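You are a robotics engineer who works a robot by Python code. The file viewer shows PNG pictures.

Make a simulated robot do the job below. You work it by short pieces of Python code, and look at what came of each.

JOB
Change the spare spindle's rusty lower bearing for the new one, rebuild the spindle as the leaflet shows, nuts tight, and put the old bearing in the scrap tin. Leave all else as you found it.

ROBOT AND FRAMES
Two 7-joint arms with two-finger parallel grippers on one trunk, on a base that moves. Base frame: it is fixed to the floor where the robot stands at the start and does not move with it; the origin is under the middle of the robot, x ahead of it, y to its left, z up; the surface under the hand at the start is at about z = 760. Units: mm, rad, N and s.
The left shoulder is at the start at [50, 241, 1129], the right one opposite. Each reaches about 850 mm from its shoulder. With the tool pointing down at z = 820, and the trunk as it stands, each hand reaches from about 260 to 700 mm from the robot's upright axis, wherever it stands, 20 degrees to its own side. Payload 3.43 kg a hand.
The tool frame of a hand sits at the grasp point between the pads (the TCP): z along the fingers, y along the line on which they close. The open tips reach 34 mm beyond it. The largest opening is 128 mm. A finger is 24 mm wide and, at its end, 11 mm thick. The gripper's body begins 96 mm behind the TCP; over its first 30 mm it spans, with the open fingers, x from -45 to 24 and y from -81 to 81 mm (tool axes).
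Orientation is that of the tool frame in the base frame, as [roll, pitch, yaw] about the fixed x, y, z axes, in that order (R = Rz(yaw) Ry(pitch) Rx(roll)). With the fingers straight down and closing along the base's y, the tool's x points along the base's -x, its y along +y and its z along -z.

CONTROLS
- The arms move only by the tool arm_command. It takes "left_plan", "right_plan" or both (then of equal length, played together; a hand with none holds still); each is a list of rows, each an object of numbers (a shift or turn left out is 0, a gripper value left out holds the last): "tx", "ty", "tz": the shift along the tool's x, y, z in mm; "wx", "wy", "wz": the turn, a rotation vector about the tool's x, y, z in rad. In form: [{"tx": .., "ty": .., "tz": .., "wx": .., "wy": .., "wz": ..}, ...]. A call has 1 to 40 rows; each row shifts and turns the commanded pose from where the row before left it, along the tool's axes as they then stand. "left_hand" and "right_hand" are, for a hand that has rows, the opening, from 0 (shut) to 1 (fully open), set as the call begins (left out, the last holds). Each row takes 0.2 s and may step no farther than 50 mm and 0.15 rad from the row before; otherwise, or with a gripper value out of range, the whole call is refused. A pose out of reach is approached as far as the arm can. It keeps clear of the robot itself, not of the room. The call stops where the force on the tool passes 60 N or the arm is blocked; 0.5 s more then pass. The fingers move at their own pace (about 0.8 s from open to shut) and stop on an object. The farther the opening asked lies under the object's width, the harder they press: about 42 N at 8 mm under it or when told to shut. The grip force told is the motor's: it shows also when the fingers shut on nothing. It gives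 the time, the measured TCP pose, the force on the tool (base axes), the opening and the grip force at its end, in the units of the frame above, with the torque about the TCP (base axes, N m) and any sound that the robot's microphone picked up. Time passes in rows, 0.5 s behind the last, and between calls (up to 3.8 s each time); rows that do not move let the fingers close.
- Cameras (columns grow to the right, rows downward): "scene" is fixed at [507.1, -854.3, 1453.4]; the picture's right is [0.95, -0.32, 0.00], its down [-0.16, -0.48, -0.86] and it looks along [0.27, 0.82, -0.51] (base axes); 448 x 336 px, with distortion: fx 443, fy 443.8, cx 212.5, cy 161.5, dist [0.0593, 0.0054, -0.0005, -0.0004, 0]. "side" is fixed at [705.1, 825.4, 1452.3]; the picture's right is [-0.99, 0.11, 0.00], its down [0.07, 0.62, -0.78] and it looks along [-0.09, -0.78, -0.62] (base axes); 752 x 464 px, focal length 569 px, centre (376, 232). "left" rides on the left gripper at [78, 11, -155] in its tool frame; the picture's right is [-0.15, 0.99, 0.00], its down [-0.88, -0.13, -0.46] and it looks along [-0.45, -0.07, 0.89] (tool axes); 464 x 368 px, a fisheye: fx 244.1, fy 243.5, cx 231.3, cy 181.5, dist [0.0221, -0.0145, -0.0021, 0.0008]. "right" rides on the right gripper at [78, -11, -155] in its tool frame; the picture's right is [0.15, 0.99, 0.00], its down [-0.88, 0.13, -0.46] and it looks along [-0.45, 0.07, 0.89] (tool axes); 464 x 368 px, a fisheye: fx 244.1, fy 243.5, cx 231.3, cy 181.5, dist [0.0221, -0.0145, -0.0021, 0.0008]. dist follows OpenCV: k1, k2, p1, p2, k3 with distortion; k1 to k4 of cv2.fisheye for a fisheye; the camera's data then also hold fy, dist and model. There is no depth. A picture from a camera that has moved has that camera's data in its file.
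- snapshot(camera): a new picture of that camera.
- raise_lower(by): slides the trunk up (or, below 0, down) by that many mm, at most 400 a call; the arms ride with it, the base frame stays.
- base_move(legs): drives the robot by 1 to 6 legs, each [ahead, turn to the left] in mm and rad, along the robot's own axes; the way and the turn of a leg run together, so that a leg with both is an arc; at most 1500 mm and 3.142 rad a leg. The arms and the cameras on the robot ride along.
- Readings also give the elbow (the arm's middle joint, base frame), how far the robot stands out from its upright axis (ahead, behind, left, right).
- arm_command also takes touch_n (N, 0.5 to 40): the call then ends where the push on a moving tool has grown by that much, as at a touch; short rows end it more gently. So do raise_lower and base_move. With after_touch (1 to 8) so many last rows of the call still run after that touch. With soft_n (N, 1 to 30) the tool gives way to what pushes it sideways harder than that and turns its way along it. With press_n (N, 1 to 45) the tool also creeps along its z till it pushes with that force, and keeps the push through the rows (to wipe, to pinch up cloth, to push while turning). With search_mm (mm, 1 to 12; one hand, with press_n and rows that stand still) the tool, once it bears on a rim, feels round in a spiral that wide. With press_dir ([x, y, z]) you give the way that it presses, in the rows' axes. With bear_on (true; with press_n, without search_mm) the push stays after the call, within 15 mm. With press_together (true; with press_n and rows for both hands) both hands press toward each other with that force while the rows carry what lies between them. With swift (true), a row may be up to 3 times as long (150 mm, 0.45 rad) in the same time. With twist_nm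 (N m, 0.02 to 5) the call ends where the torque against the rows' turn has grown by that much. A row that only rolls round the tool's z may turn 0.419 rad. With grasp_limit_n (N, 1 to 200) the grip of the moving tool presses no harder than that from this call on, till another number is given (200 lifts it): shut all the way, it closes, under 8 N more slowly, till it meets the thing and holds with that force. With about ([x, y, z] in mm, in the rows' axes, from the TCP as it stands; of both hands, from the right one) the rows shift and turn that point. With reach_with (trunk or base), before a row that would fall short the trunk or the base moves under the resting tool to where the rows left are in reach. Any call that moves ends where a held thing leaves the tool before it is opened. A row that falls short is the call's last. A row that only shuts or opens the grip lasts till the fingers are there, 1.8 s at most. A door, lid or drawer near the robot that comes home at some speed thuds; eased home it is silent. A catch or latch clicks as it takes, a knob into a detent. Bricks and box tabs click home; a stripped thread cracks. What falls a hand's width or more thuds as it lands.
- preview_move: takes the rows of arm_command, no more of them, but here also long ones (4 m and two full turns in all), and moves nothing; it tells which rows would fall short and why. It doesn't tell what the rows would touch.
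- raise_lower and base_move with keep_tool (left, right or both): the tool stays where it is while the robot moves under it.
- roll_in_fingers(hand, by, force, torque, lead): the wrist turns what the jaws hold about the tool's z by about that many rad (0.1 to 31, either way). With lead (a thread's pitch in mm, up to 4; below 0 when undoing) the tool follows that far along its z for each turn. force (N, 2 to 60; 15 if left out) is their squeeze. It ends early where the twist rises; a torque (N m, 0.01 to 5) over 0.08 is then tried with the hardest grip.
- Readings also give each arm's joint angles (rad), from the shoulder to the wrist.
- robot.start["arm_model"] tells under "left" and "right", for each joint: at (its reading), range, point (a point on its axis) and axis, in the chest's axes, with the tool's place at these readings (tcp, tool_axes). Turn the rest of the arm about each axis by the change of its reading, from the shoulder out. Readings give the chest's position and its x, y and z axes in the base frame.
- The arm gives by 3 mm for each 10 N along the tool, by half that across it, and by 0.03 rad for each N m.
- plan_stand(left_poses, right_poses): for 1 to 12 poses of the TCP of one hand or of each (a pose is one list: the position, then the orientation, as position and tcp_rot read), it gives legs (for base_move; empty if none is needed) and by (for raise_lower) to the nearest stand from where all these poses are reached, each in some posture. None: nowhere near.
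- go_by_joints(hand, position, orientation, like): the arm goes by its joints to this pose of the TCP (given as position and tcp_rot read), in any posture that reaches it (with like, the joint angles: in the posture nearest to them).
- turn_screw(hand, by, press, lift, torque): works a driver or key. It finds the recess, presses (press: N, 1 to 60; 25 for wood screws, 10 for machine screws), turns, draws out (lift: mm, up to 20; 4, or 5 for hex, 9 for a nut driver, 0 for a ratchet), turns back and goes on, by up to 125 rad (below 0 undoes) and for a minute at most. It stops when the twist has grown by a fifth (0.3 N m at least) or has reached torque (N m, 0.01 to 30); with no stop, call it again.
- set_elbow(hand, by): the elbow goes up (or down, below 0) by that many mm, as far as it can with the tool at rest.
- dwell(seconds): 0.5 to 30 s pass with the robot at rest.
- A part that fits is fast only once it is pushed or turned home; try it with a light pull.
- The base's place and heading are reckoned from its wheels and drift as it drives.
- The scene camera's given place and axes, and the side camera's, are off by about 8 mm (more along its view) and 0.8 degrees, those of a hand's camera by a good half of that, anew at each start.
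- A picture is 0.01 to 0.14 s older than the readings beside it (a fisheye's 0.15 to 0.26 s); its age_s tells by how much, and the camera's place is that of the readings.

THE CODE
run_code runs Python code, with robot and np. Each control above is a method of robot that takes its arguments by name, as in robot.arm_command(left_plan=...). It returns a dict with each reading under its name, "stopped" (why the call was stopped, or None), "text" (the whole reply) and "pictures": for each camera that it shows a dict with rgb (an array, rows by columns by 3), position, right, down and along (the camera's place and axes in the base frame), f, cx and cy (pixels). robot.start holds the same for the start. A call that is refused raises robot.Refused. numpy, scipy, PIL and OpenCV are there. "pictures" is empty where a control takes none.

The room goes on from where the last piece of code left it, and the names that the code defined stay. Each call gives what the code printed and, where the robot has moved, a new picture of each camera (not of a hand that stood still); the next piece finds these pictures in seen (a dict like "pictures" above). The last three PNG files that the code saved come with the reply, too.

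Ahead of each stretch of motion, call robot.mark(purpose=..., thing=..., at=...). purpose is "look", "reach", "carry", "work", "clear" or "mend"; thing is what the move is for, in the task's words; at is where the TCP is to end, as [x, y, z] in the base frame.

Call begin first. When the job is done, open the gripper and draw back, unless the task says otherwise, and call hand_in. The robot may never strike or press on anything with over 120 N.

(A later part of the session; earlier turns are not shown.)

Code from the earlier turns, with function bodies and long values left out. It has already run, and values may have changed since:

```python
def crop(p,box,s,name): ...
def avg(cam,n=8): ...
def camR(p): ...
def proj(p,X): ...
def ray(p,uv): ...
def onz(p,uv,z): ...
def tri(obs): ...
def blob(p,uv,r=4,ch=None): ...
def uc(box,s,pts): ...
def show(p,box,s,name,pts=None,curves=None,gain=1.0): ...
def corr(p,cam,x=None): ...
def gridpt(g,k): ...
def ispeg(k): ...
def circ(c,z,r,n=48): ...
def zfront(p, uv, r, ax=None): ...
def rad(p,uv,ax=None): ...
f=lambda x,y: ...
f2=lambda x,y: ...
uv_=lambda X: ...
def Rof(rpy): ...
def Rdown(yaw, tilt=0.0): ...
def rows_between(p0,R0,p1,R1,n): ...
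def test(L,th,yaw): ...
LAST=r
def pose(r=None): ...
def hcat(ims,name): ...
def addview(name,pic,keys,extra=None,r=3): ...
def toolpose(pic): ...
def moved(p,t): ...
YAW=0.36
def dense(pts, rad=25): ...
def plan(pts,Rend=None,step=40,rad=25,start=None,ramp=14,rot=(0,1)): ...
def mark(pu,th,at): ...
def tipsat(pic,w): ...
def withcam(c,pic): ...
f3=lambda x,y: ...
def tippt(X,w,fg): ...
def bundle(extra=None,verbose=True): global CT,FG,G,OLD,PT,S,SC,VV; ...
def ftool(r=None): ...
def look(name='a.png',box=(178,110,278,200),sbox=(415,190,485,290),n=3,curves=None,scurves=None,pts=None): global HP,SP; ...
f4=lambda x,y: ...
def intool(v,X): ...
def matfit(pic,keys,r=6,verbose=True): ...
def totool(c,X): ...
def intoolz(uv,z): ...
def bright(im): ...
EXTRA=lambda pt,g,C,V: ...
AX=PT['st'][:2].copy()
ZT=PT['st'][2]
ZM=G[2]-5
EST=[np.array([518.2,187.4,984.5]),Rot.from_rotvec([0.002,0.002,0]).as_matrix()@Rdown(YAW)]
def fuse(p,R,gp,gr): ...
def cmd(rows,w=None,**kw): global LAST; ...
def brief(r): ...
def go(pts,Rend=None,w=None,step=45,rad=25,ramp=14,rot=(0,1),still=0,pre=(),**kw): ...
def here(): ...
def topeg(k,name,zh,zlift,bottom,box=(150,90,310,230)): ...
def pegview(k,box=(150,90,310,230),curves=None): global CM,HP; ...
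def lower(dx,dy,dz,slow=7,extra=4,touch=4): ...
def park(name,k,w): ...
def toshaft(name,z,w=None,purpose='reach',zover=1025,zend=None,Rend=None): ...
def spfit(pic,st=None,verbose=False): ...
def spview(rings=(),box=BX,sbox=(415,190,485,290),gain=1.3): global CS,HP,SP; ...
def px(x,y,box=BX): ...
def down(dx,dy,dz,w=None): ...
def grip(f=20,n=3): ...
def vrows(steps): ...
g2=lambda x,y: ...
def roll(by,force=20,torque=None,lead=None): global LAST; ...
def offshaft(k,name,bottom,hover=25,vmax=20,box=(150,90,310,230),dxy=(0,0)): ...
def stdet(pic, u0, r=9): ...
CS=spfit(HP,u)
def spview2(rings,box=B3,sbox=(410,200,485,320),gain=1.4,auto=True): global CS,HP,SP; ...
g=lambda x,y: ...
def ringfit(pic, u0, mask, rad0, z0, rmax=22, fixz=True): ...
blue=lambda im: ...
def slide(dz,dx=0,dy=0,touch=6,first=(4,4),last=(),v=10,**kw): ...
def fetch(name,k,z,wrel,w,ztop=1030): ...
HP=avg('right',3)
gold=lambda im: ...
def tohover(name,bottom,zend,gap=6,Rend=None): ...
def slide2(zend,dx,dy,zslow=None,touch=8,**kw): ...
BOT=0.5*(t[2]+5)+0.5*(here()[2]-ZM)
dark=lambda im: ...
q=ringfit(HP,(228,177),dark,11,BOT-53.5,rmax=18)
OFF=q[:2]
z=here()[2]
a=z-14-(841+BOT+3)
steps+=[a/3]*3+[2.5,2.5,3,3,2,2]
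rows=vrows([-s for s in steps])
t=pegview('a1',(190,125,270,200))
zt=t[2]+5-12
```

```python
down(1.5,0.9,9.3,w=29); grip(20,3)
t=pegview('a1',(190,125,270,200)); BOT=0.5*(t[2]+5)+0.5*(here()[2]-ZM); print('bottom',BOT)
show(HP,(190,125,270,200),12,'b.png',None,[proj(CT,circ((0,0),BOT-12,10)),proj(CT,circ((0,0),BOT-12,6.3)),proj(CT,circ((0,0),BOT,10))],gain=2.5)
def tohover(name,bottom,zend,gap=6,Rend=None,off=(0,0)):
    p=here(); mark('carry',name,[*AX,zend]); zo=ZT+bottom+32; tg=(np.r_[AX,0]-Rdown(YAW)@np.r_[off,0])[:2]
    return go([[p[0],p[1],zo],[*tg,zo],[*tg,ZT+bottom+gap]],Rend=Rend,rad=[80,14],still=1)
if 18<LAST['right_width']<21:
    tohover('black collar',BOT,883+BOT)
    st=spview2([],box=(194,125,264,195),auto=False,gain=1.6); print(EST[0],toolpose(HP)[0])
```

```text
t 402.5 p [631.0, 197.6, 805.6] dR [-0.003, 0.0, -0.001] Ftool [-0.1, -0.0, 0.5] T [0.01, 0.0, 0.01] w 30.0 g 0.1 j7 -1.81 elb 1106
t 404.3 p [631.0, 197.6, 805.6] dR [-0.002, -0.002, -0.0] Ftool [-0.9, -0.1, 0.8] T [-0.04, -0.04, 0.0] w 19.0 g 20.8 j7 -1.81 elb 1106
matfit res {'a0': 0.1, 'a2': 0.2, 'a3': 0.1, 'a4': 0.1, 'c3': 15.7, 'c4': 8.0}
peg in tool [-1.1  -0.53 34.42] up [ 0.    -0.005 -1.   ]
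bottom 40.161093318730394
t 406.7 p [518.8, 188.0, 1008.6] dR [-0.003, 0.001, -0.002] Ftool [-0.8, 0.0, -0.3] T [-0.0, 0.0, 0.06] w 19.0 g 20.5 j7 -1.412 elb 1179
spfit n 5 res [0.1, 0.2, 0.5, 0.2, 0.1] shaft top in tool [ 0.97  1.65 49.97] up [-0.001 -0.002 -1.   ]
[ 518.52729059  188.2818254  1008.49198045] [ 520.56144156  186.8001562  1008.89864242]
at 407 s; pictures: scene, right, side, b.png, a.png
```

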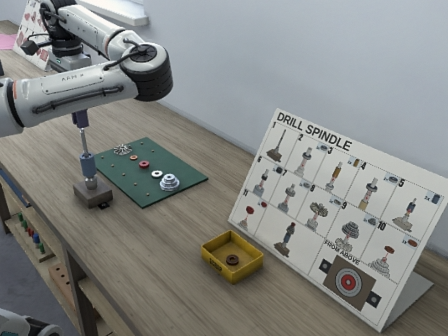

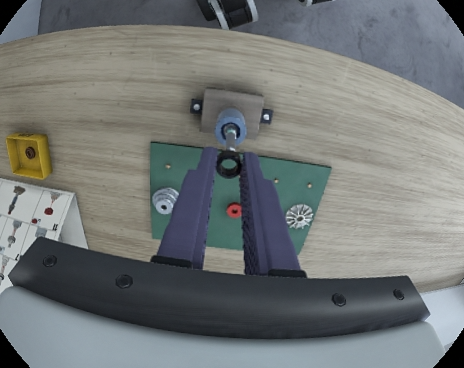

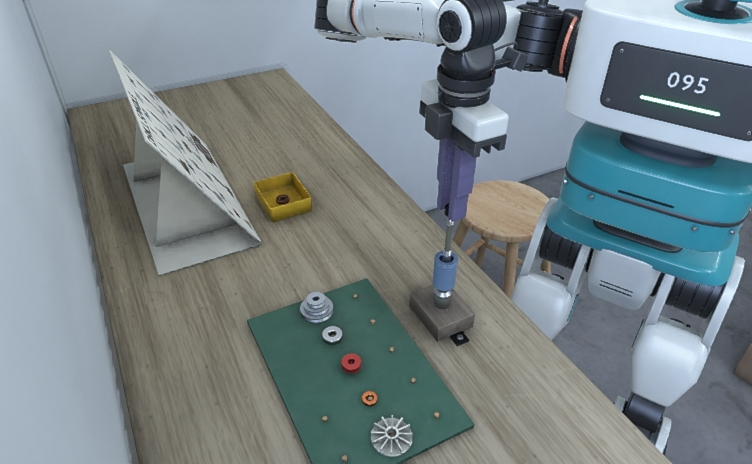

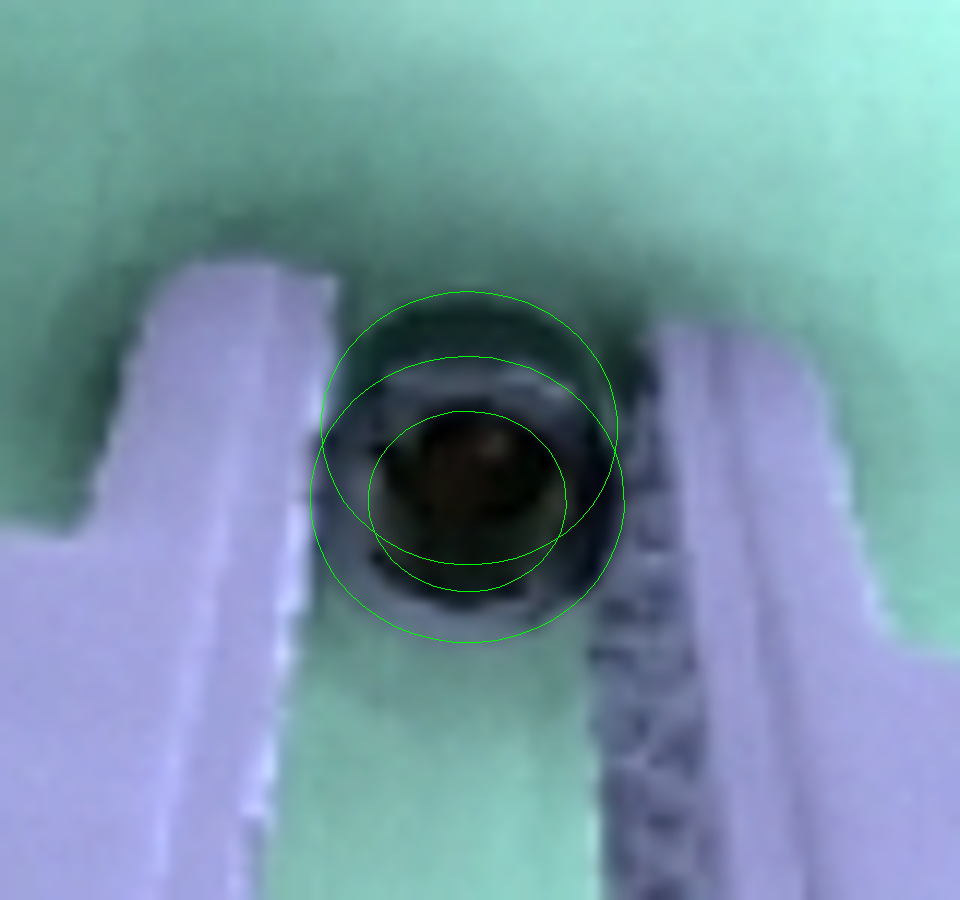

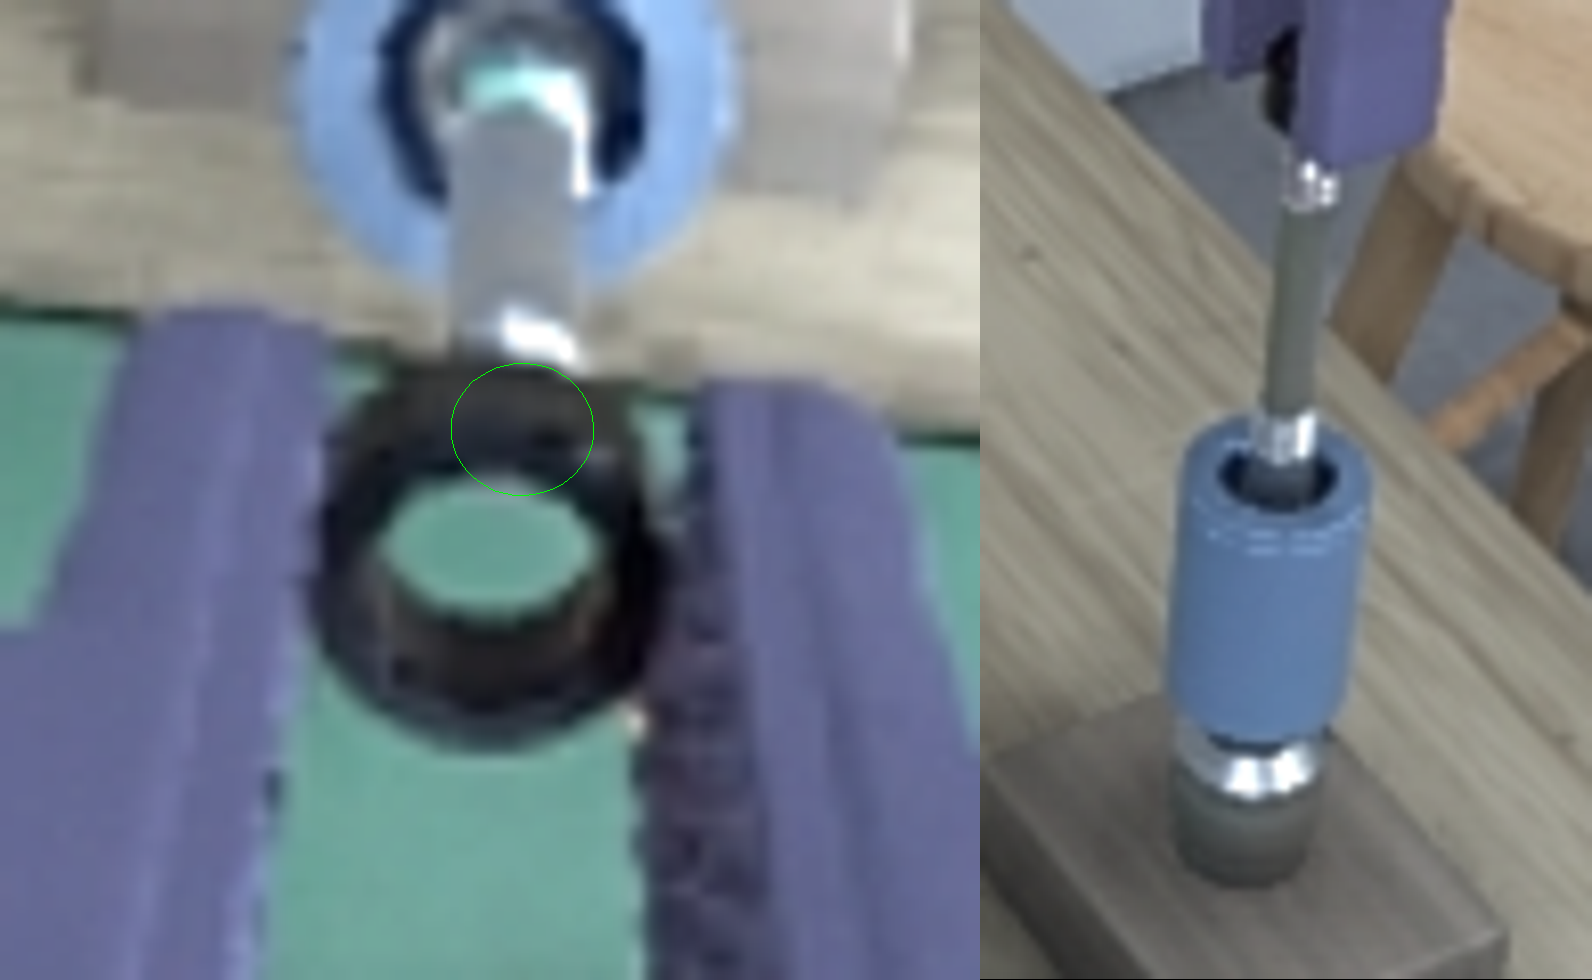

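```python
r=slide2(883+BOT-3.5,0.8,0.6,904.5+BOT)
st=spview2([(894.5,10),(886.5,17.7)],box=(189,140,269,235),auto=False,gain=1.6); print(EST[0],toolpose(HP)[0],'expected',883+BOT)
```

```text
t 411.9 p [519.3, 188.2, 922.6] dR [0.0, -0.002, -0.002] Ftool [-0.8, 0.5, -1.2] T [-0.01, 0.04, 0.01] w 19.0 g 20.6 j7 -1.41 elb 1144
    stopped in row 17 (right hand): the force on the tool changed by as much as was asked; the commanded pose now lies on the row's line, as far along as the tool got
spfit n 5 res [0.2, 0.2, 0.1, 0.1, 0.2] shaft top in tool [  0.25   0.46 -40.6 ] up [-0.001  0.001 -1.   ]
[519.3 188.2 922.6] [518.2727906  187.62897766 923.72883632] expected 923.1610933187304
at 412 s; pictures: scene, right, side, a.png
```

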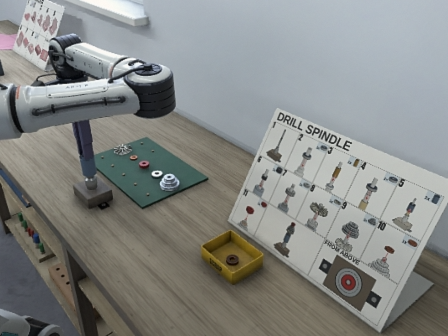

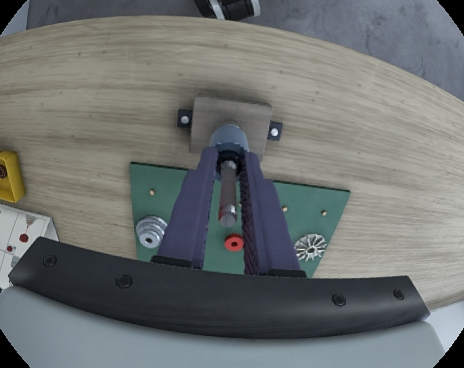

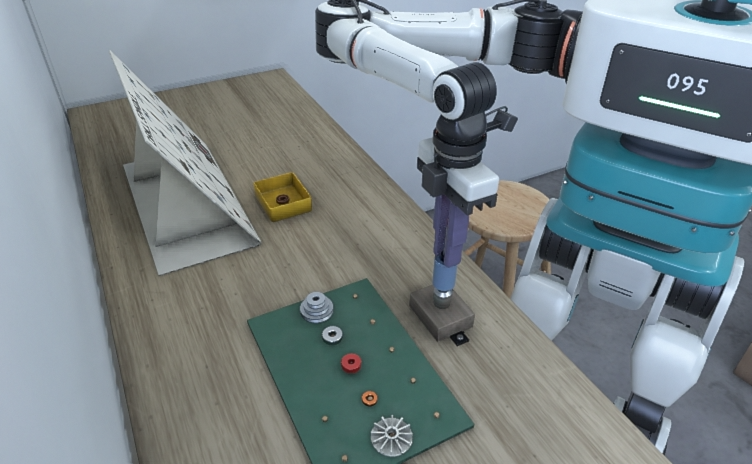

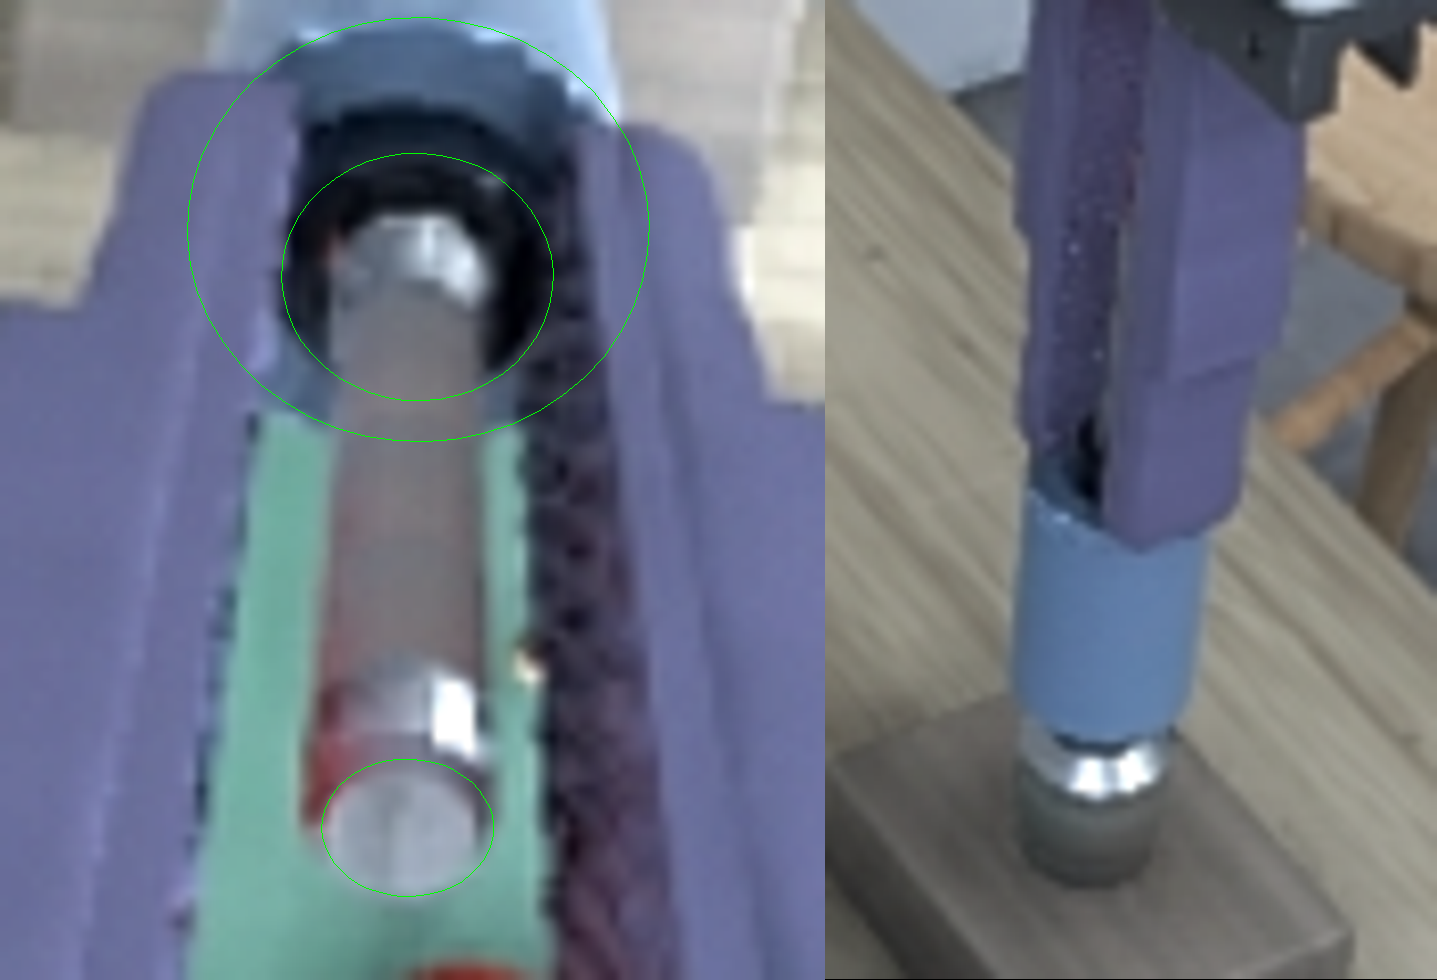

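```python
def fetch(name,k,z,wrel,w,ztop=1030):
    p=here(); P=gridpt(G,k)
    mark('clear','spindle',[p[0],p[1],ztop]); cmd([dict(tz=0)],w=wrel)
    mark('reach',name,[*P[:2],z])
    return go([[p[0],p[1],ztop],[*P[:2],ztop-45],[*P[:2],z]],w=w,rad=[20,100],ramp=12,still=1)
FREE=['a0','a1','a2','a3','a4','c3','c4']
fetch('grey ring nut','b1',815,34,43)
t=pegview('b1',(190,125,270,200)); print(EST[0],toolpose(HP)[0])
zt=t[2]+5-10
grey=lambda im:(im[...,2]>im[...,1]-2)&(im[...,0]>im[...,1]-22)&(im.mean(2)>75)&(im[...,2]-im[...,1]<16)
q=ringfit(HP,(228,158),grey,16,zt,rmax=23)
show(HP,(190,125,270,200),12,'a.png',None,[proj(CT,circ(q,zt,q[2])),proj(CT,circ(q,zt,6.3))],gain=1.3); print(zt)
```

```text
t 412.4 p [519.0, 187.7, 922.4] dR [0.0, -0.002, -0.002] Ftool [0.3, 0.0, 0.1] T [-0.01, -0.01, 0.02] w 34.2 g 0.0 j7 -1.408 elb 1148
t 415.4 p [697.9, 221.5, 814.7] dR [0.001, 0.001, 0.007] Ftool [-0.4, -0.6, -0.1] T [-0.01, -0.0, -0.04] w 42.9 g 0.1 j7 -2.035 elb 1103
matfit res {'a0': 0.1, 'a1': 0.2, 'a2': 0.1, 'a3': 0.0, 'a4': 0.1, 'c3': 0.1, 'c4': 0.1}
peg in tool [-0.4   0.3  45.76] up [-0.    -0.002 -1.   ]
[698.23530969 221.41571092 814.88      ] [698.43876354 221.91321095 814.09439327]
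ring [-1.64 -0.28 15.74] at z 40.8 rms 0.18
40.75935177588423
at 415 s; pictures: scene, right, side, a.png
```

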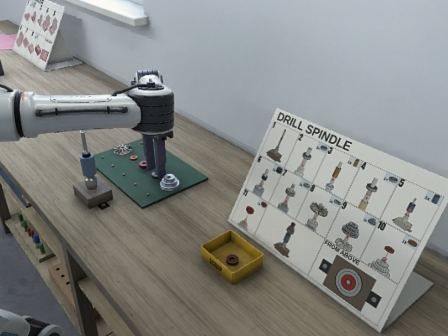

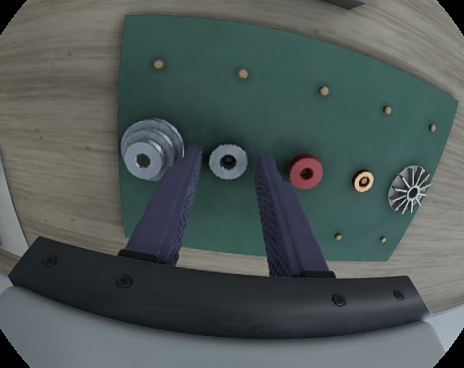

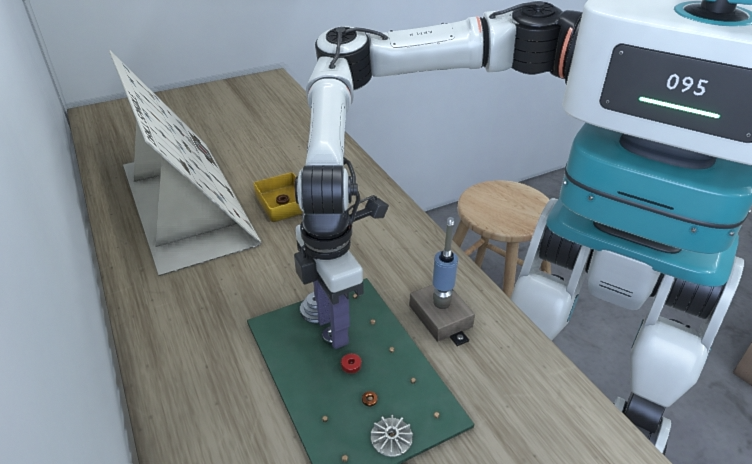

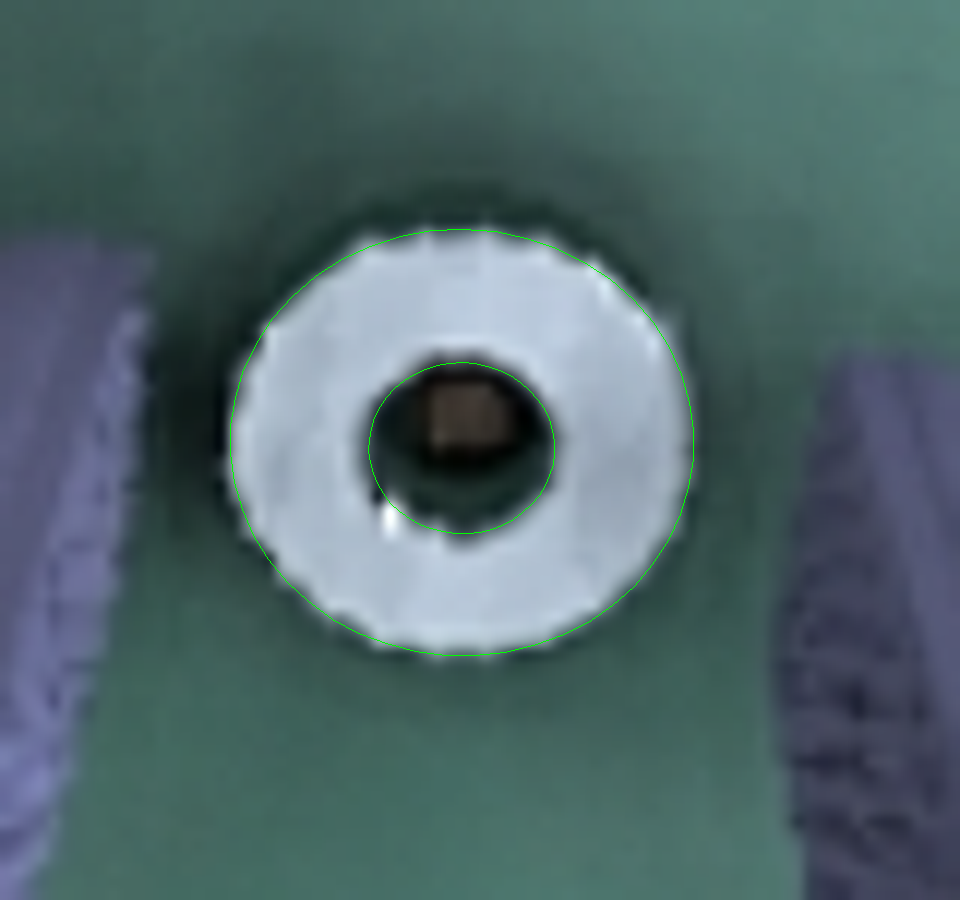

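```python
down(-1.4,-0.2,13.0,w=40)
t=pegview('b1',(190,130,270,205)); print(EST[0],toolpose(HP)[0]); zt=t[2]+5-10
q=ringfit(HP,(228,166),grey,16,zt,rmax=23)
show(HP,(190,130,270,205),12,'a.png',None,[proj(CT,circ(q,zt,q[2])),proj(CT,circ(q,zt,6.3))],gain=1.3); print(zt)
```

```text
t 416.2 p [698.6, 221.1, 801.5] dR [0.002, -0.001, 0.007] Ftool [-0.9, 0.5, -1.4] T [0.01, 0.03, -0.04] w 39.9 g 0.0 j7 -2.039 elb 1099
matfit res {'a0': 0.1, 'a1': 0.2, 'a2': 0.0, 'a3': 0.1, 'a4': 0.1, 'c3': 0.0, 'c4': 0.0}
peg in tool [ 0.11  0.74 30.86] up [-0.001 -0.002 -1.   ]
[699.20876705 221.47558989 801.72797099] [698.80871945 220.9624678  803.07347885]
ring [-1.12  0.02 15.72] at z 25.9 rms 0.24
25.86170488284654
at 416 s; pictures: scene, right, side, a.png
```

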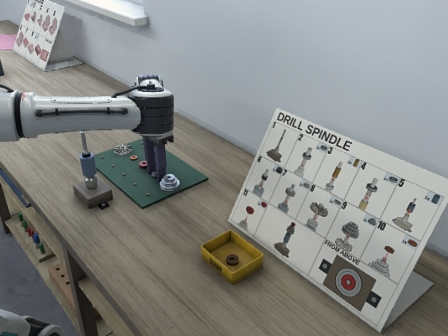

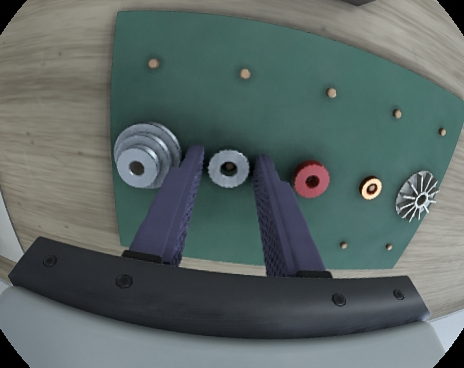

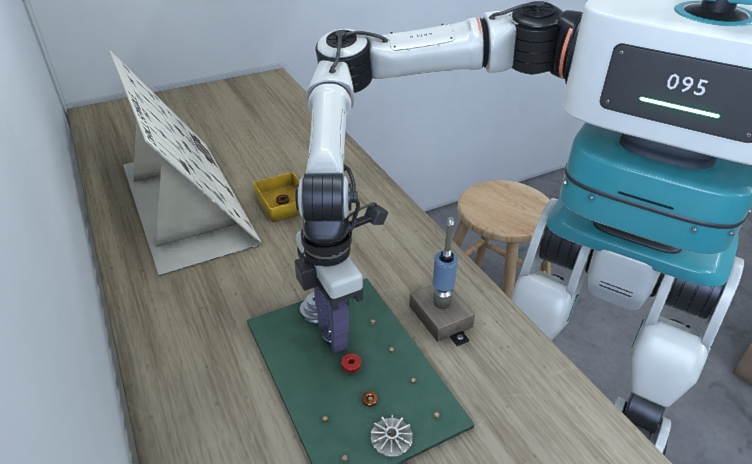

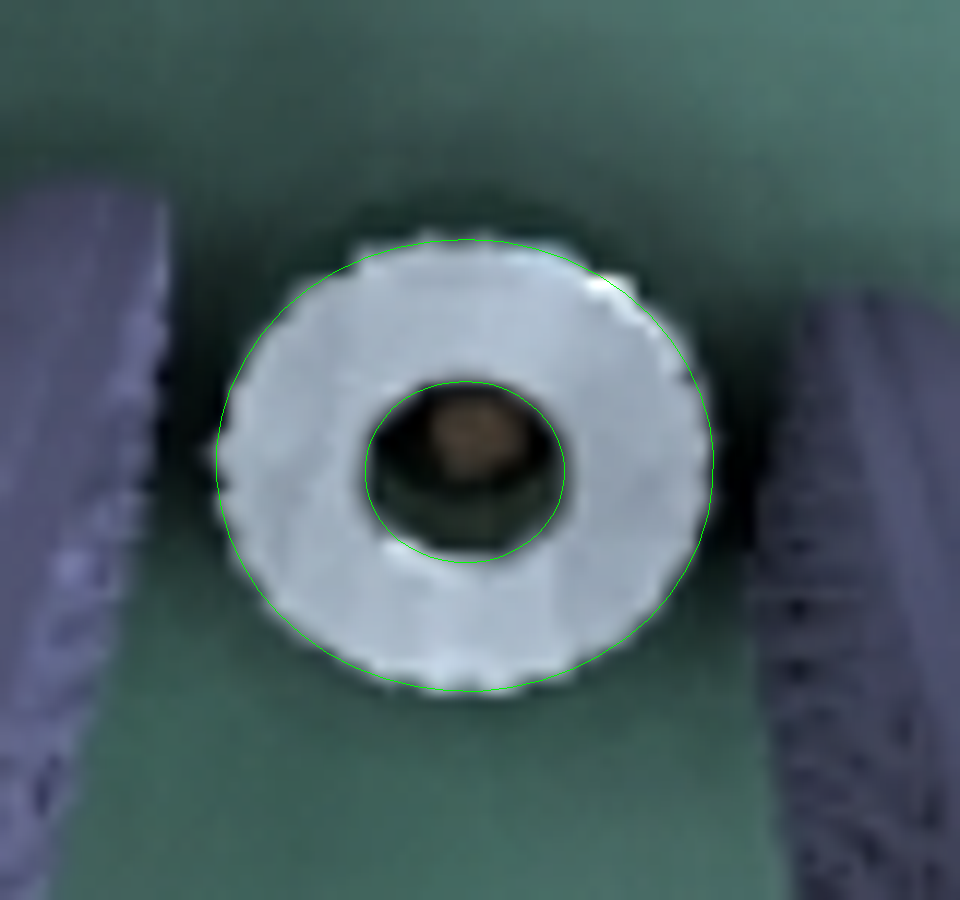

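```python
cmd([dict(tx=-0.7,tz=-0.3),dict(tz=0),dict(tz=0),dict(tz=0)],w=0,grasp_limit_n=22)
t=pegview('b1',(190,130,270,205)); BOT=0.5*(t[2]+5)+0.5*(here()[2]-ZM); print('bottom',BOT)
q=ringfit(HP,(228,166),grey,16,BOT-10.5,rmax=23)
show(HP,(190,130,270,205),12,'b.png',None,[proj(CT,circ((0,0),BOT-10.5,15.8)),proj(CT,circ((0,0),BOT-10.5,6.3))],gain=1.3)
if 29.5<LAST['right_width']<33:
    tohover('grey ring nut',BOT,901+BOT)
    st=spview2([],box=(189,125,269,205),auto=False,gain=1.4); print(EST[0],toolpose(HP)[0])
```

```text
t 417.8 p [698.5, 221.1, 801.7] dR [0.001, 0.001, 0.007] Ftool [-0.7, 0.3, -0.1] T [0.01, 0.04, 0.01] w 31.1 g 19.5 j7 -2.039 elb 1099
matfit res {'a0': 0.0, 'a1': 0.3, 'a2': 0.1, 'a3': 0.0, 'a4': 0.0, 'c3': 0.1, 'c4': 0.0}
peg in tool [ 0.07  0.84 30.66] up [-0.001 -0.002 -1.   ]
bottom 36.35473762115056
ring [-1.48  0.14 15.69] at z 25.9 rms 0.23
t 420.6 p [517.7, 187.7, 1002.3] dR [-0.001, -0.0, 0.007] Ftool [-0.5, -0.1, -0.1] T [0.03, -0.01, 0.0] w 31.1 g 19.8 j7 -1.414 elb 1174
spfit n 3 res [0.1, 0.3, 0.3] shaft top in tool [3.000e-02 3.000e-01 4.196e+01] up [ 0.    -0.001 -1.   ]
[ 518.08729059  188.1618254  1003.68816703] [ 519.40848003  188.11119397 1003.65108222]
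at 421 s; pictures: scene, right, side, b.png, a.png
```

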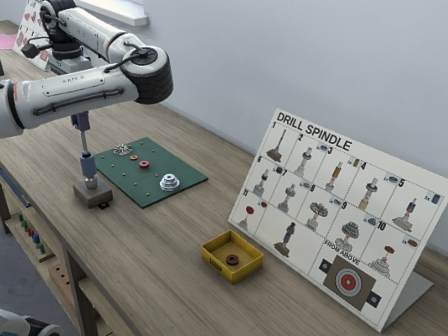

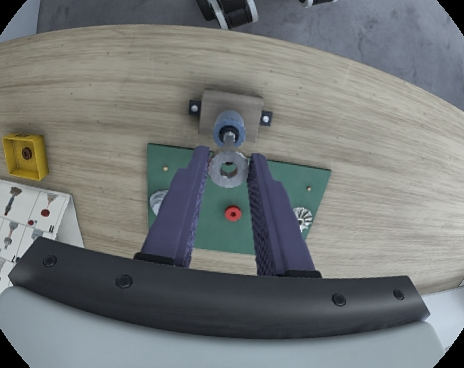

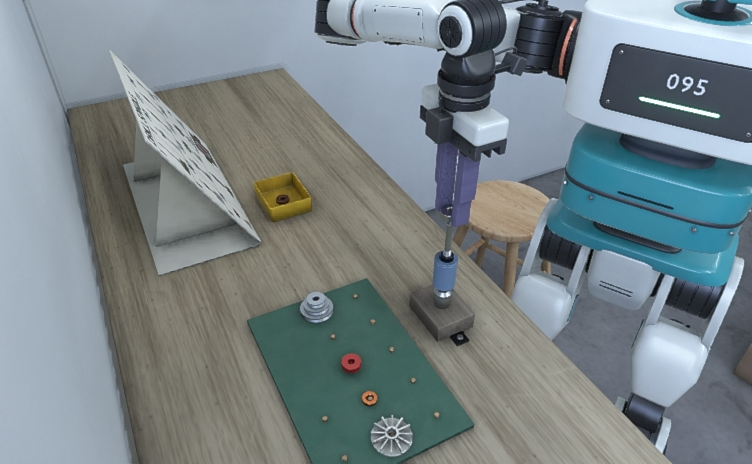

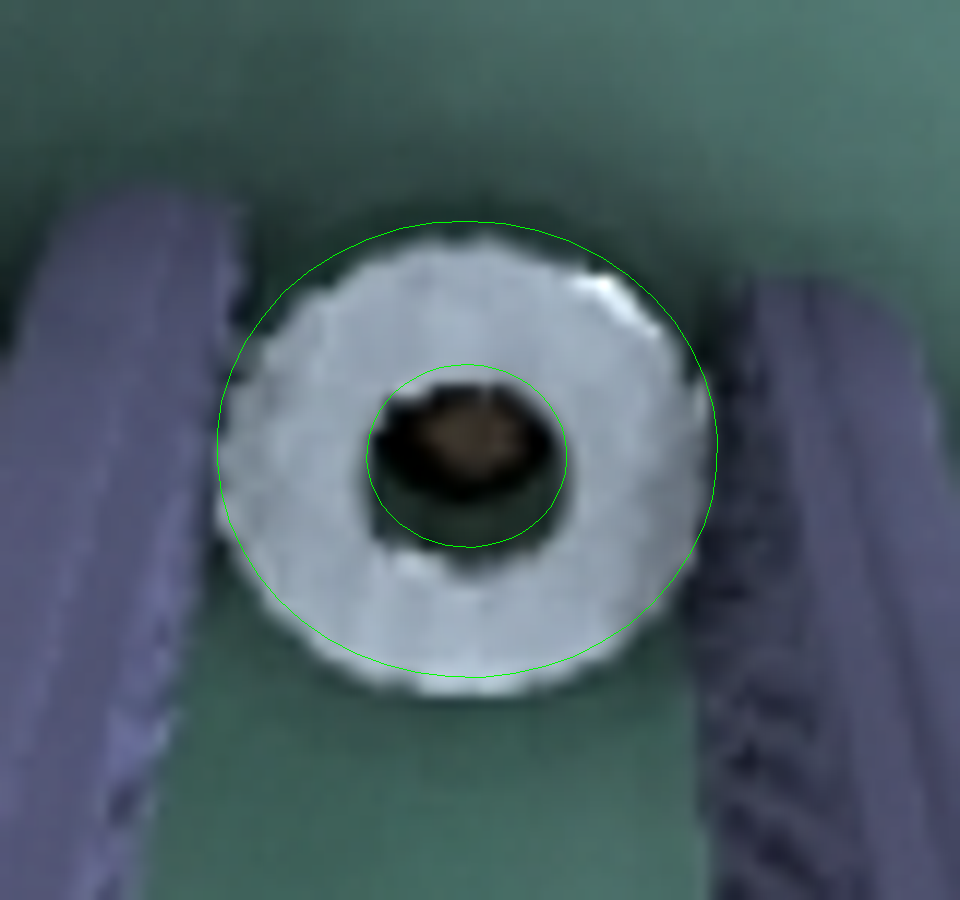

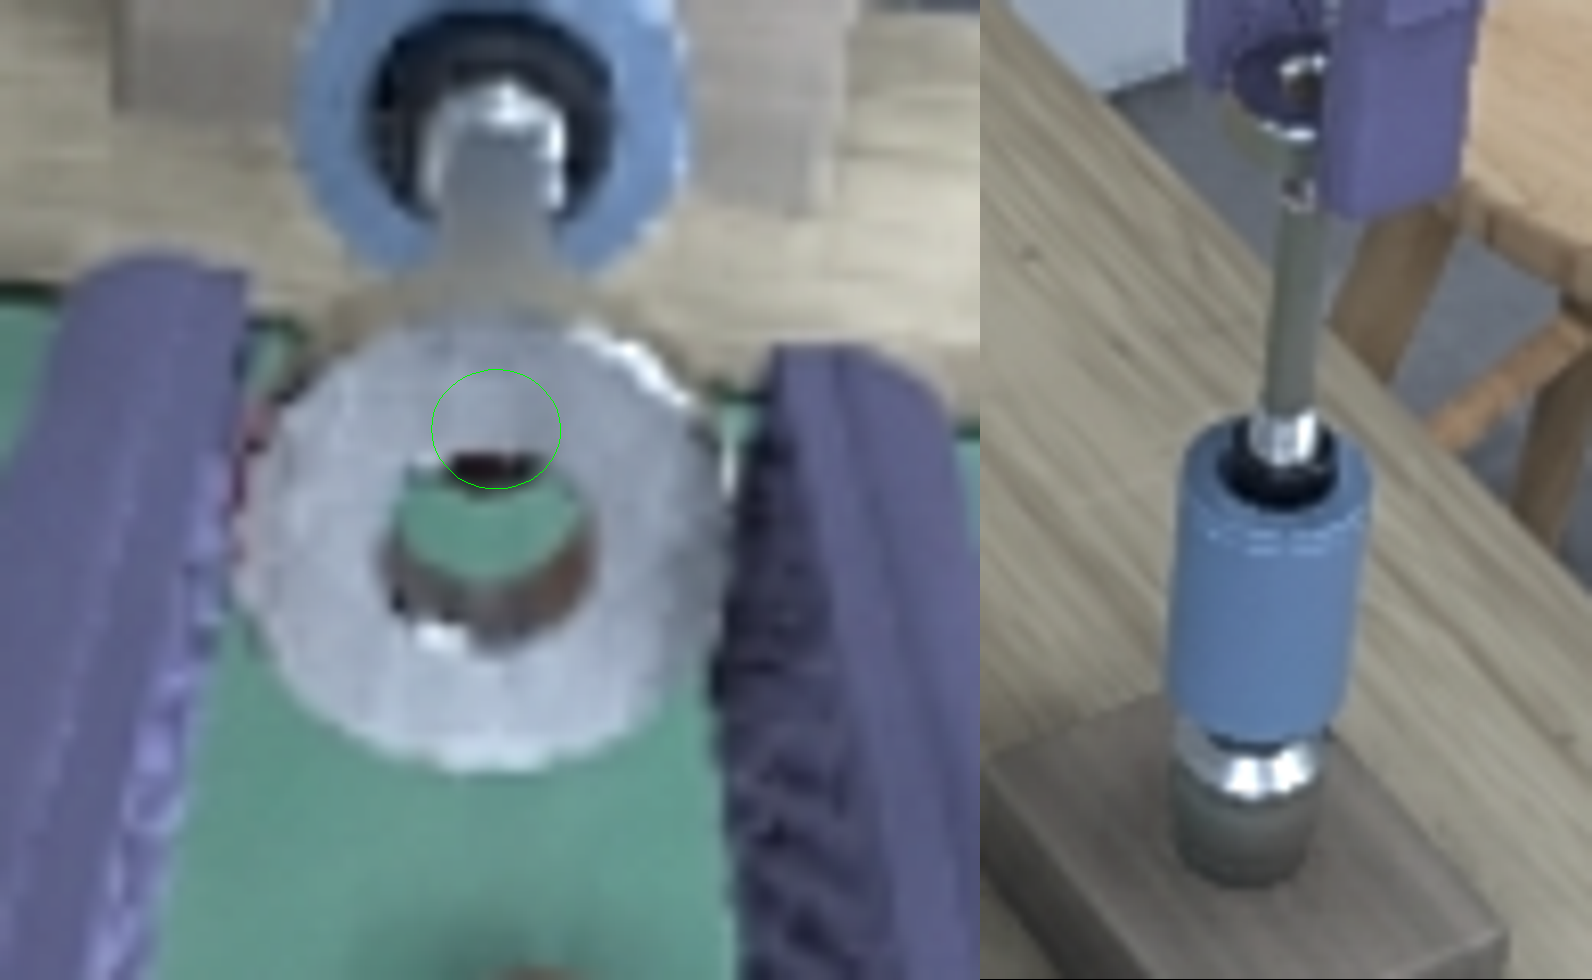

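```python
z=here()[2]; steps=[2,3,4]; a=z-9-(904.5+BOT+3); steps+=[a/6]*6+[3,2,2,2,2,2]
rows=vrows([-s for s in steps]); rows[0]['tx']+=1.1; rows[0]['ty']+=0.2
r=cmd(rows,touch_n=5)
st=spview2([(912,16)],box=(189,135,269,220),auto=True); print(EST[0],toolpose(HP)[0],'nut bottom at',EST[0][2]-BOT,totool(CS,[*AX,905]))
```

```text
t 424.9 p [518.3, 189.3, 936.5] dR [-0.001, -0.0, 0.007] Ftool [0.5, -0.2, -0.1] T [0.05, -0.02, 0.0] w 31.1 g 19.3 j7 -1.414 elb 1150
    stopped in row 15 (right hand): the force on the tool changed by as much as was asked; the commanded pose now lies on the row's line, as far along as the tool got
spfit n 5 res [0.2, 0.2, 0.1, 0.2, 0.2] shaft top in tool [ -0.54   0.   -26.5 ] up [ 0.001 -0.002 -1.   ]
end face px radius 6.2
st px off [-0.6  1. ]
spfit n 6 res [0.3, 0.1, 0.0, 0.1, 0.2, 0.0] shaft top in tool [ -0.99  -0.28 -26.87] up [-0.001 -0.003 -1.   ]
[518.3 189.3 936.5] [517.18436384 188.12500386 936.79054753] nut bottom at 900.1452623788495 [-0.92287626 -0.13462661 30.38398262]
at 425 s; pictures: scene, right, side, a.png
```

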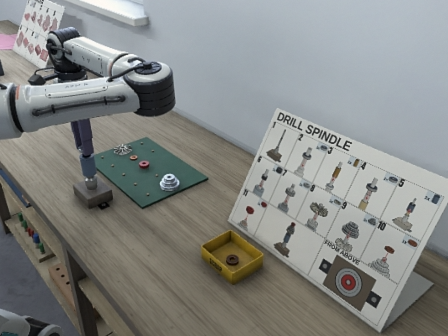

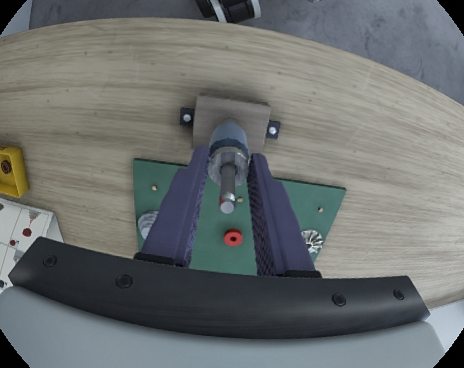

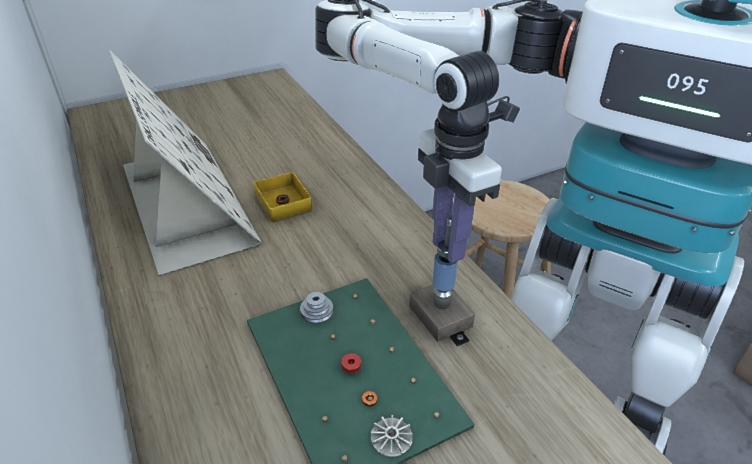

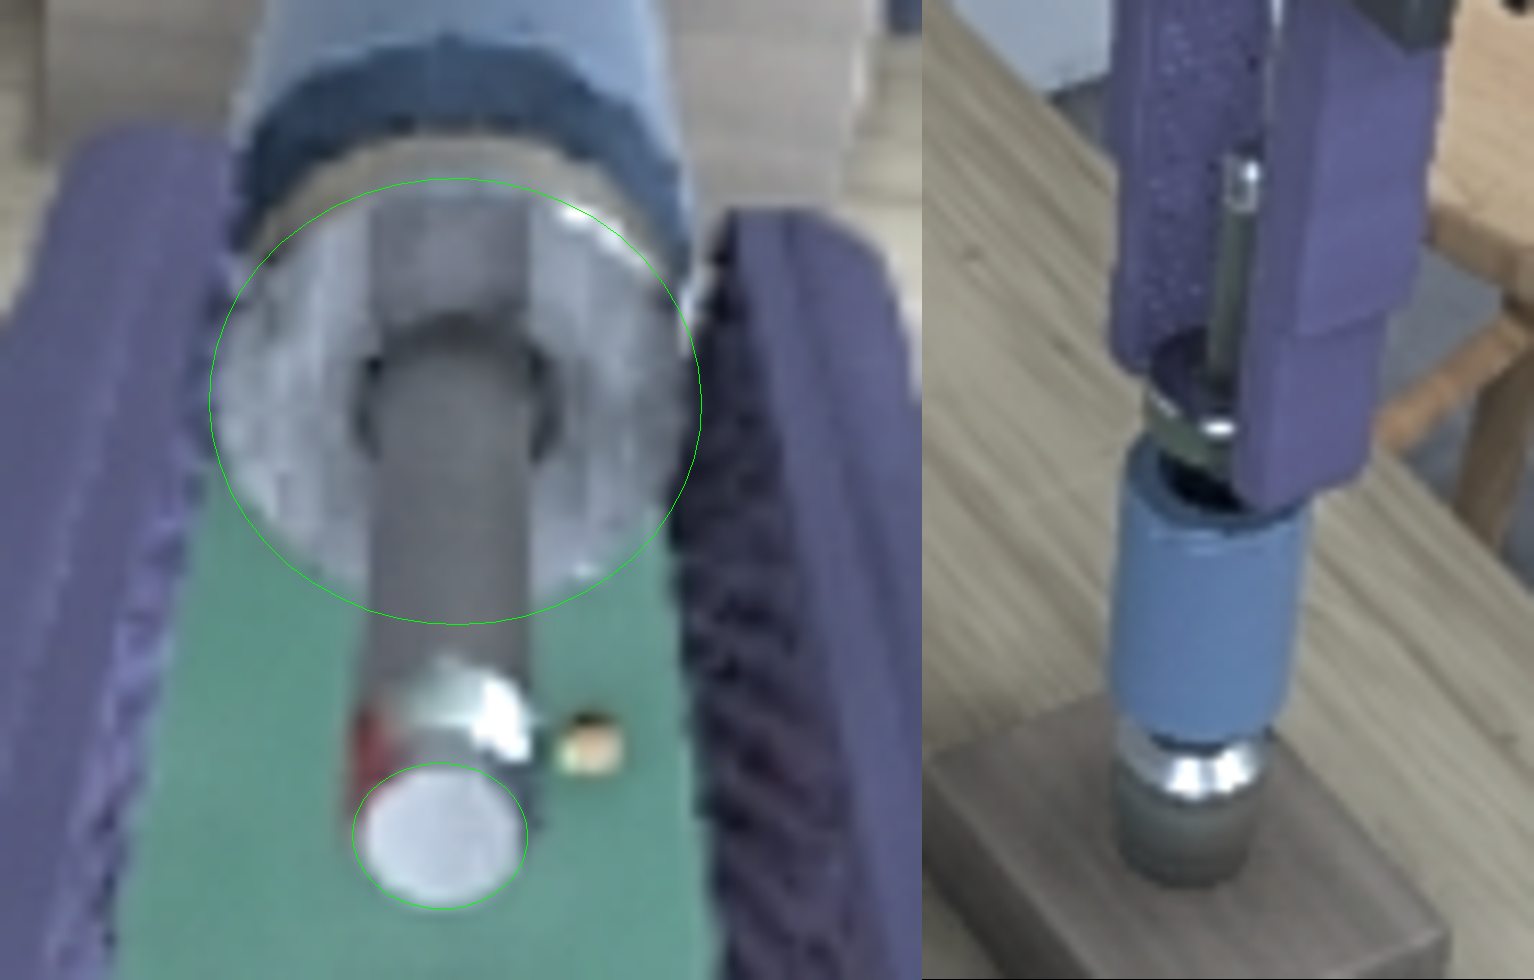

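```python
mark('work','grey ring nut',[*AX,931.5])
r=cmd([dict(wz=0.15)]+[dict(wz=0.27)]*7+[dict(wz=0.15)],press_n=4,about=[-1.0,0,0],twist_nm=0.3)
look(box=(189,135,269,220),sbox=(410,200,485,300))
```

```text
t 427.1 p [518.3, 191.0, 936.9] dR [0.002, 0.007, -2.194] Ftool [-0.1, 0.8, -2.3] T [-0.02, -0.04, -0.07] w 31.1 g 19.7 j7 0.778 elb 1146
cam pose [517.7 188.8 936.8]
at 427 s; pictures: scene, right, side, a.png
```

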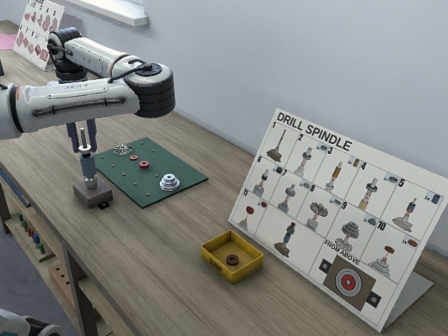

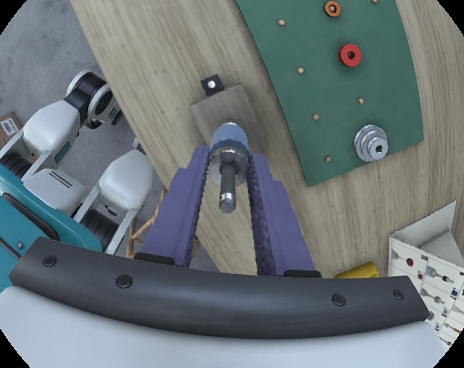

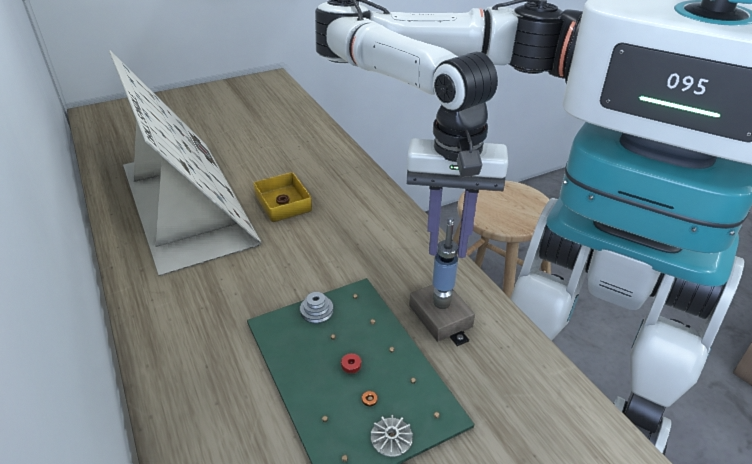

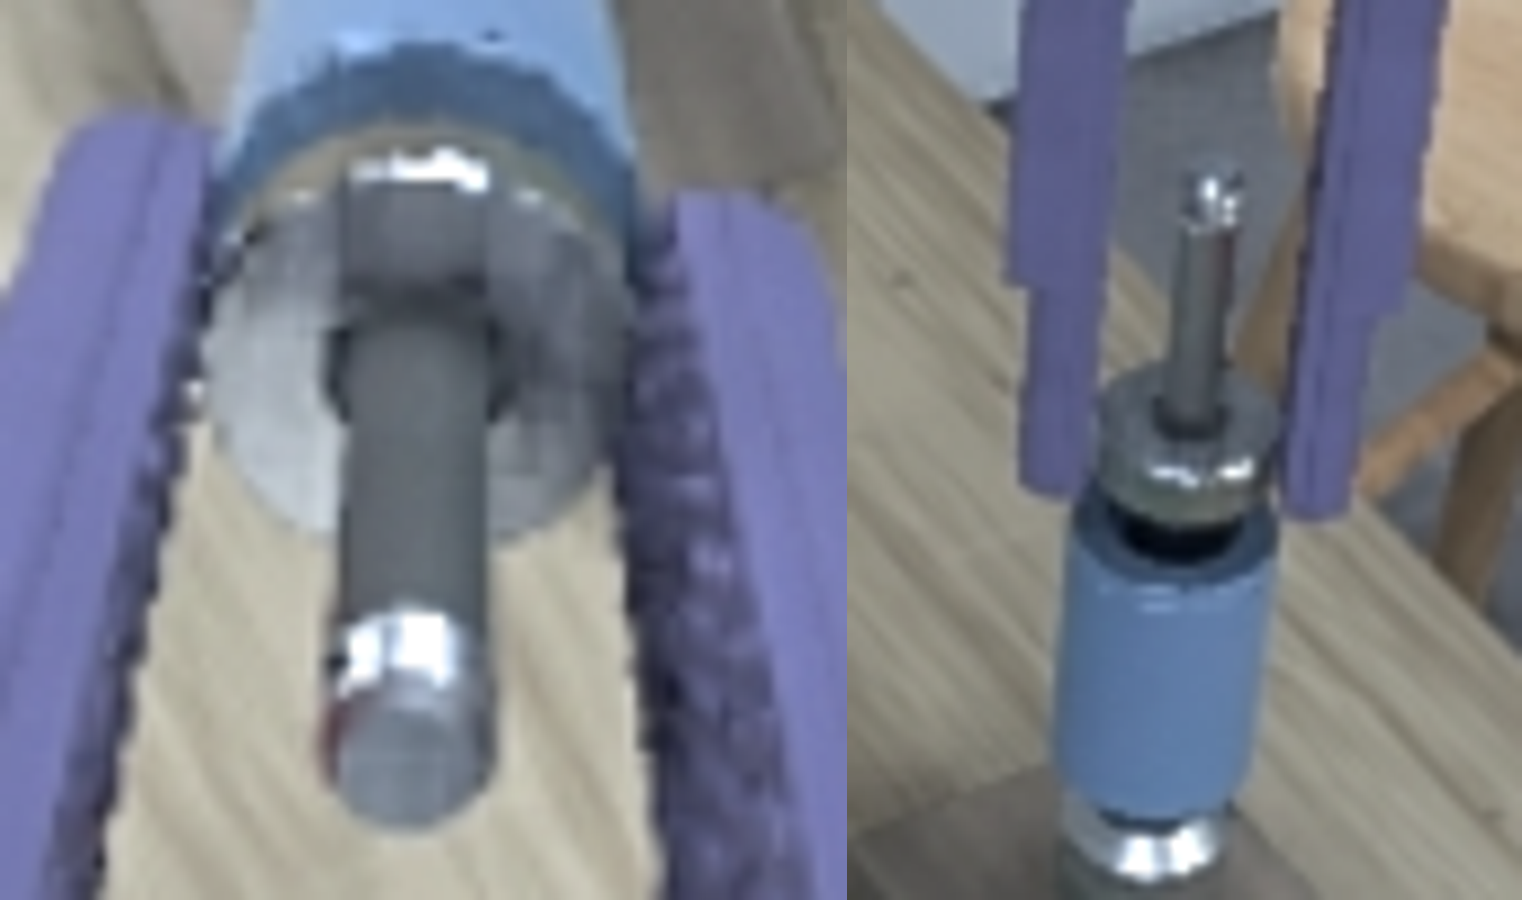

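```python
cmd([dict(tz=0),dict(tz=0),dict(tx=-1.0,wz=-0.2)]+[dict(wz=-0.39)]*7+[dict(wz=-0.2)],w=42)
r=roll(31,20,0.7,1.5)
look(box=(189,135,269,220),sbox=(410,200,485,300))
```

```text
t 429.9 p [517.6, 189.5, 936.3] dR [0.002, 0.004, 0.946] Ftool [0.4, -0.8, 1.3] T [0.01, -0.01, -0.0] w 42.3 g 0.1 j7 -2.358 elb 1135
t 503.3 p [517.7, 186.3, 931.9] dR [-0.002, 0.013, -2.301] Ftool [-1.2, 1.1, -0.8] T [0.01, -0.0, 0.01] w 47.7 g 0.1 j7 0.892 elb 1057
    fingers rolled: 18.239
    strokes: 8
    stopped: it turns too hard, or the strokes slip, at about 0.53 N m
cam pose [518.  187.  930.4]
at 503 s; pictures: scene, right, side, a.png
```

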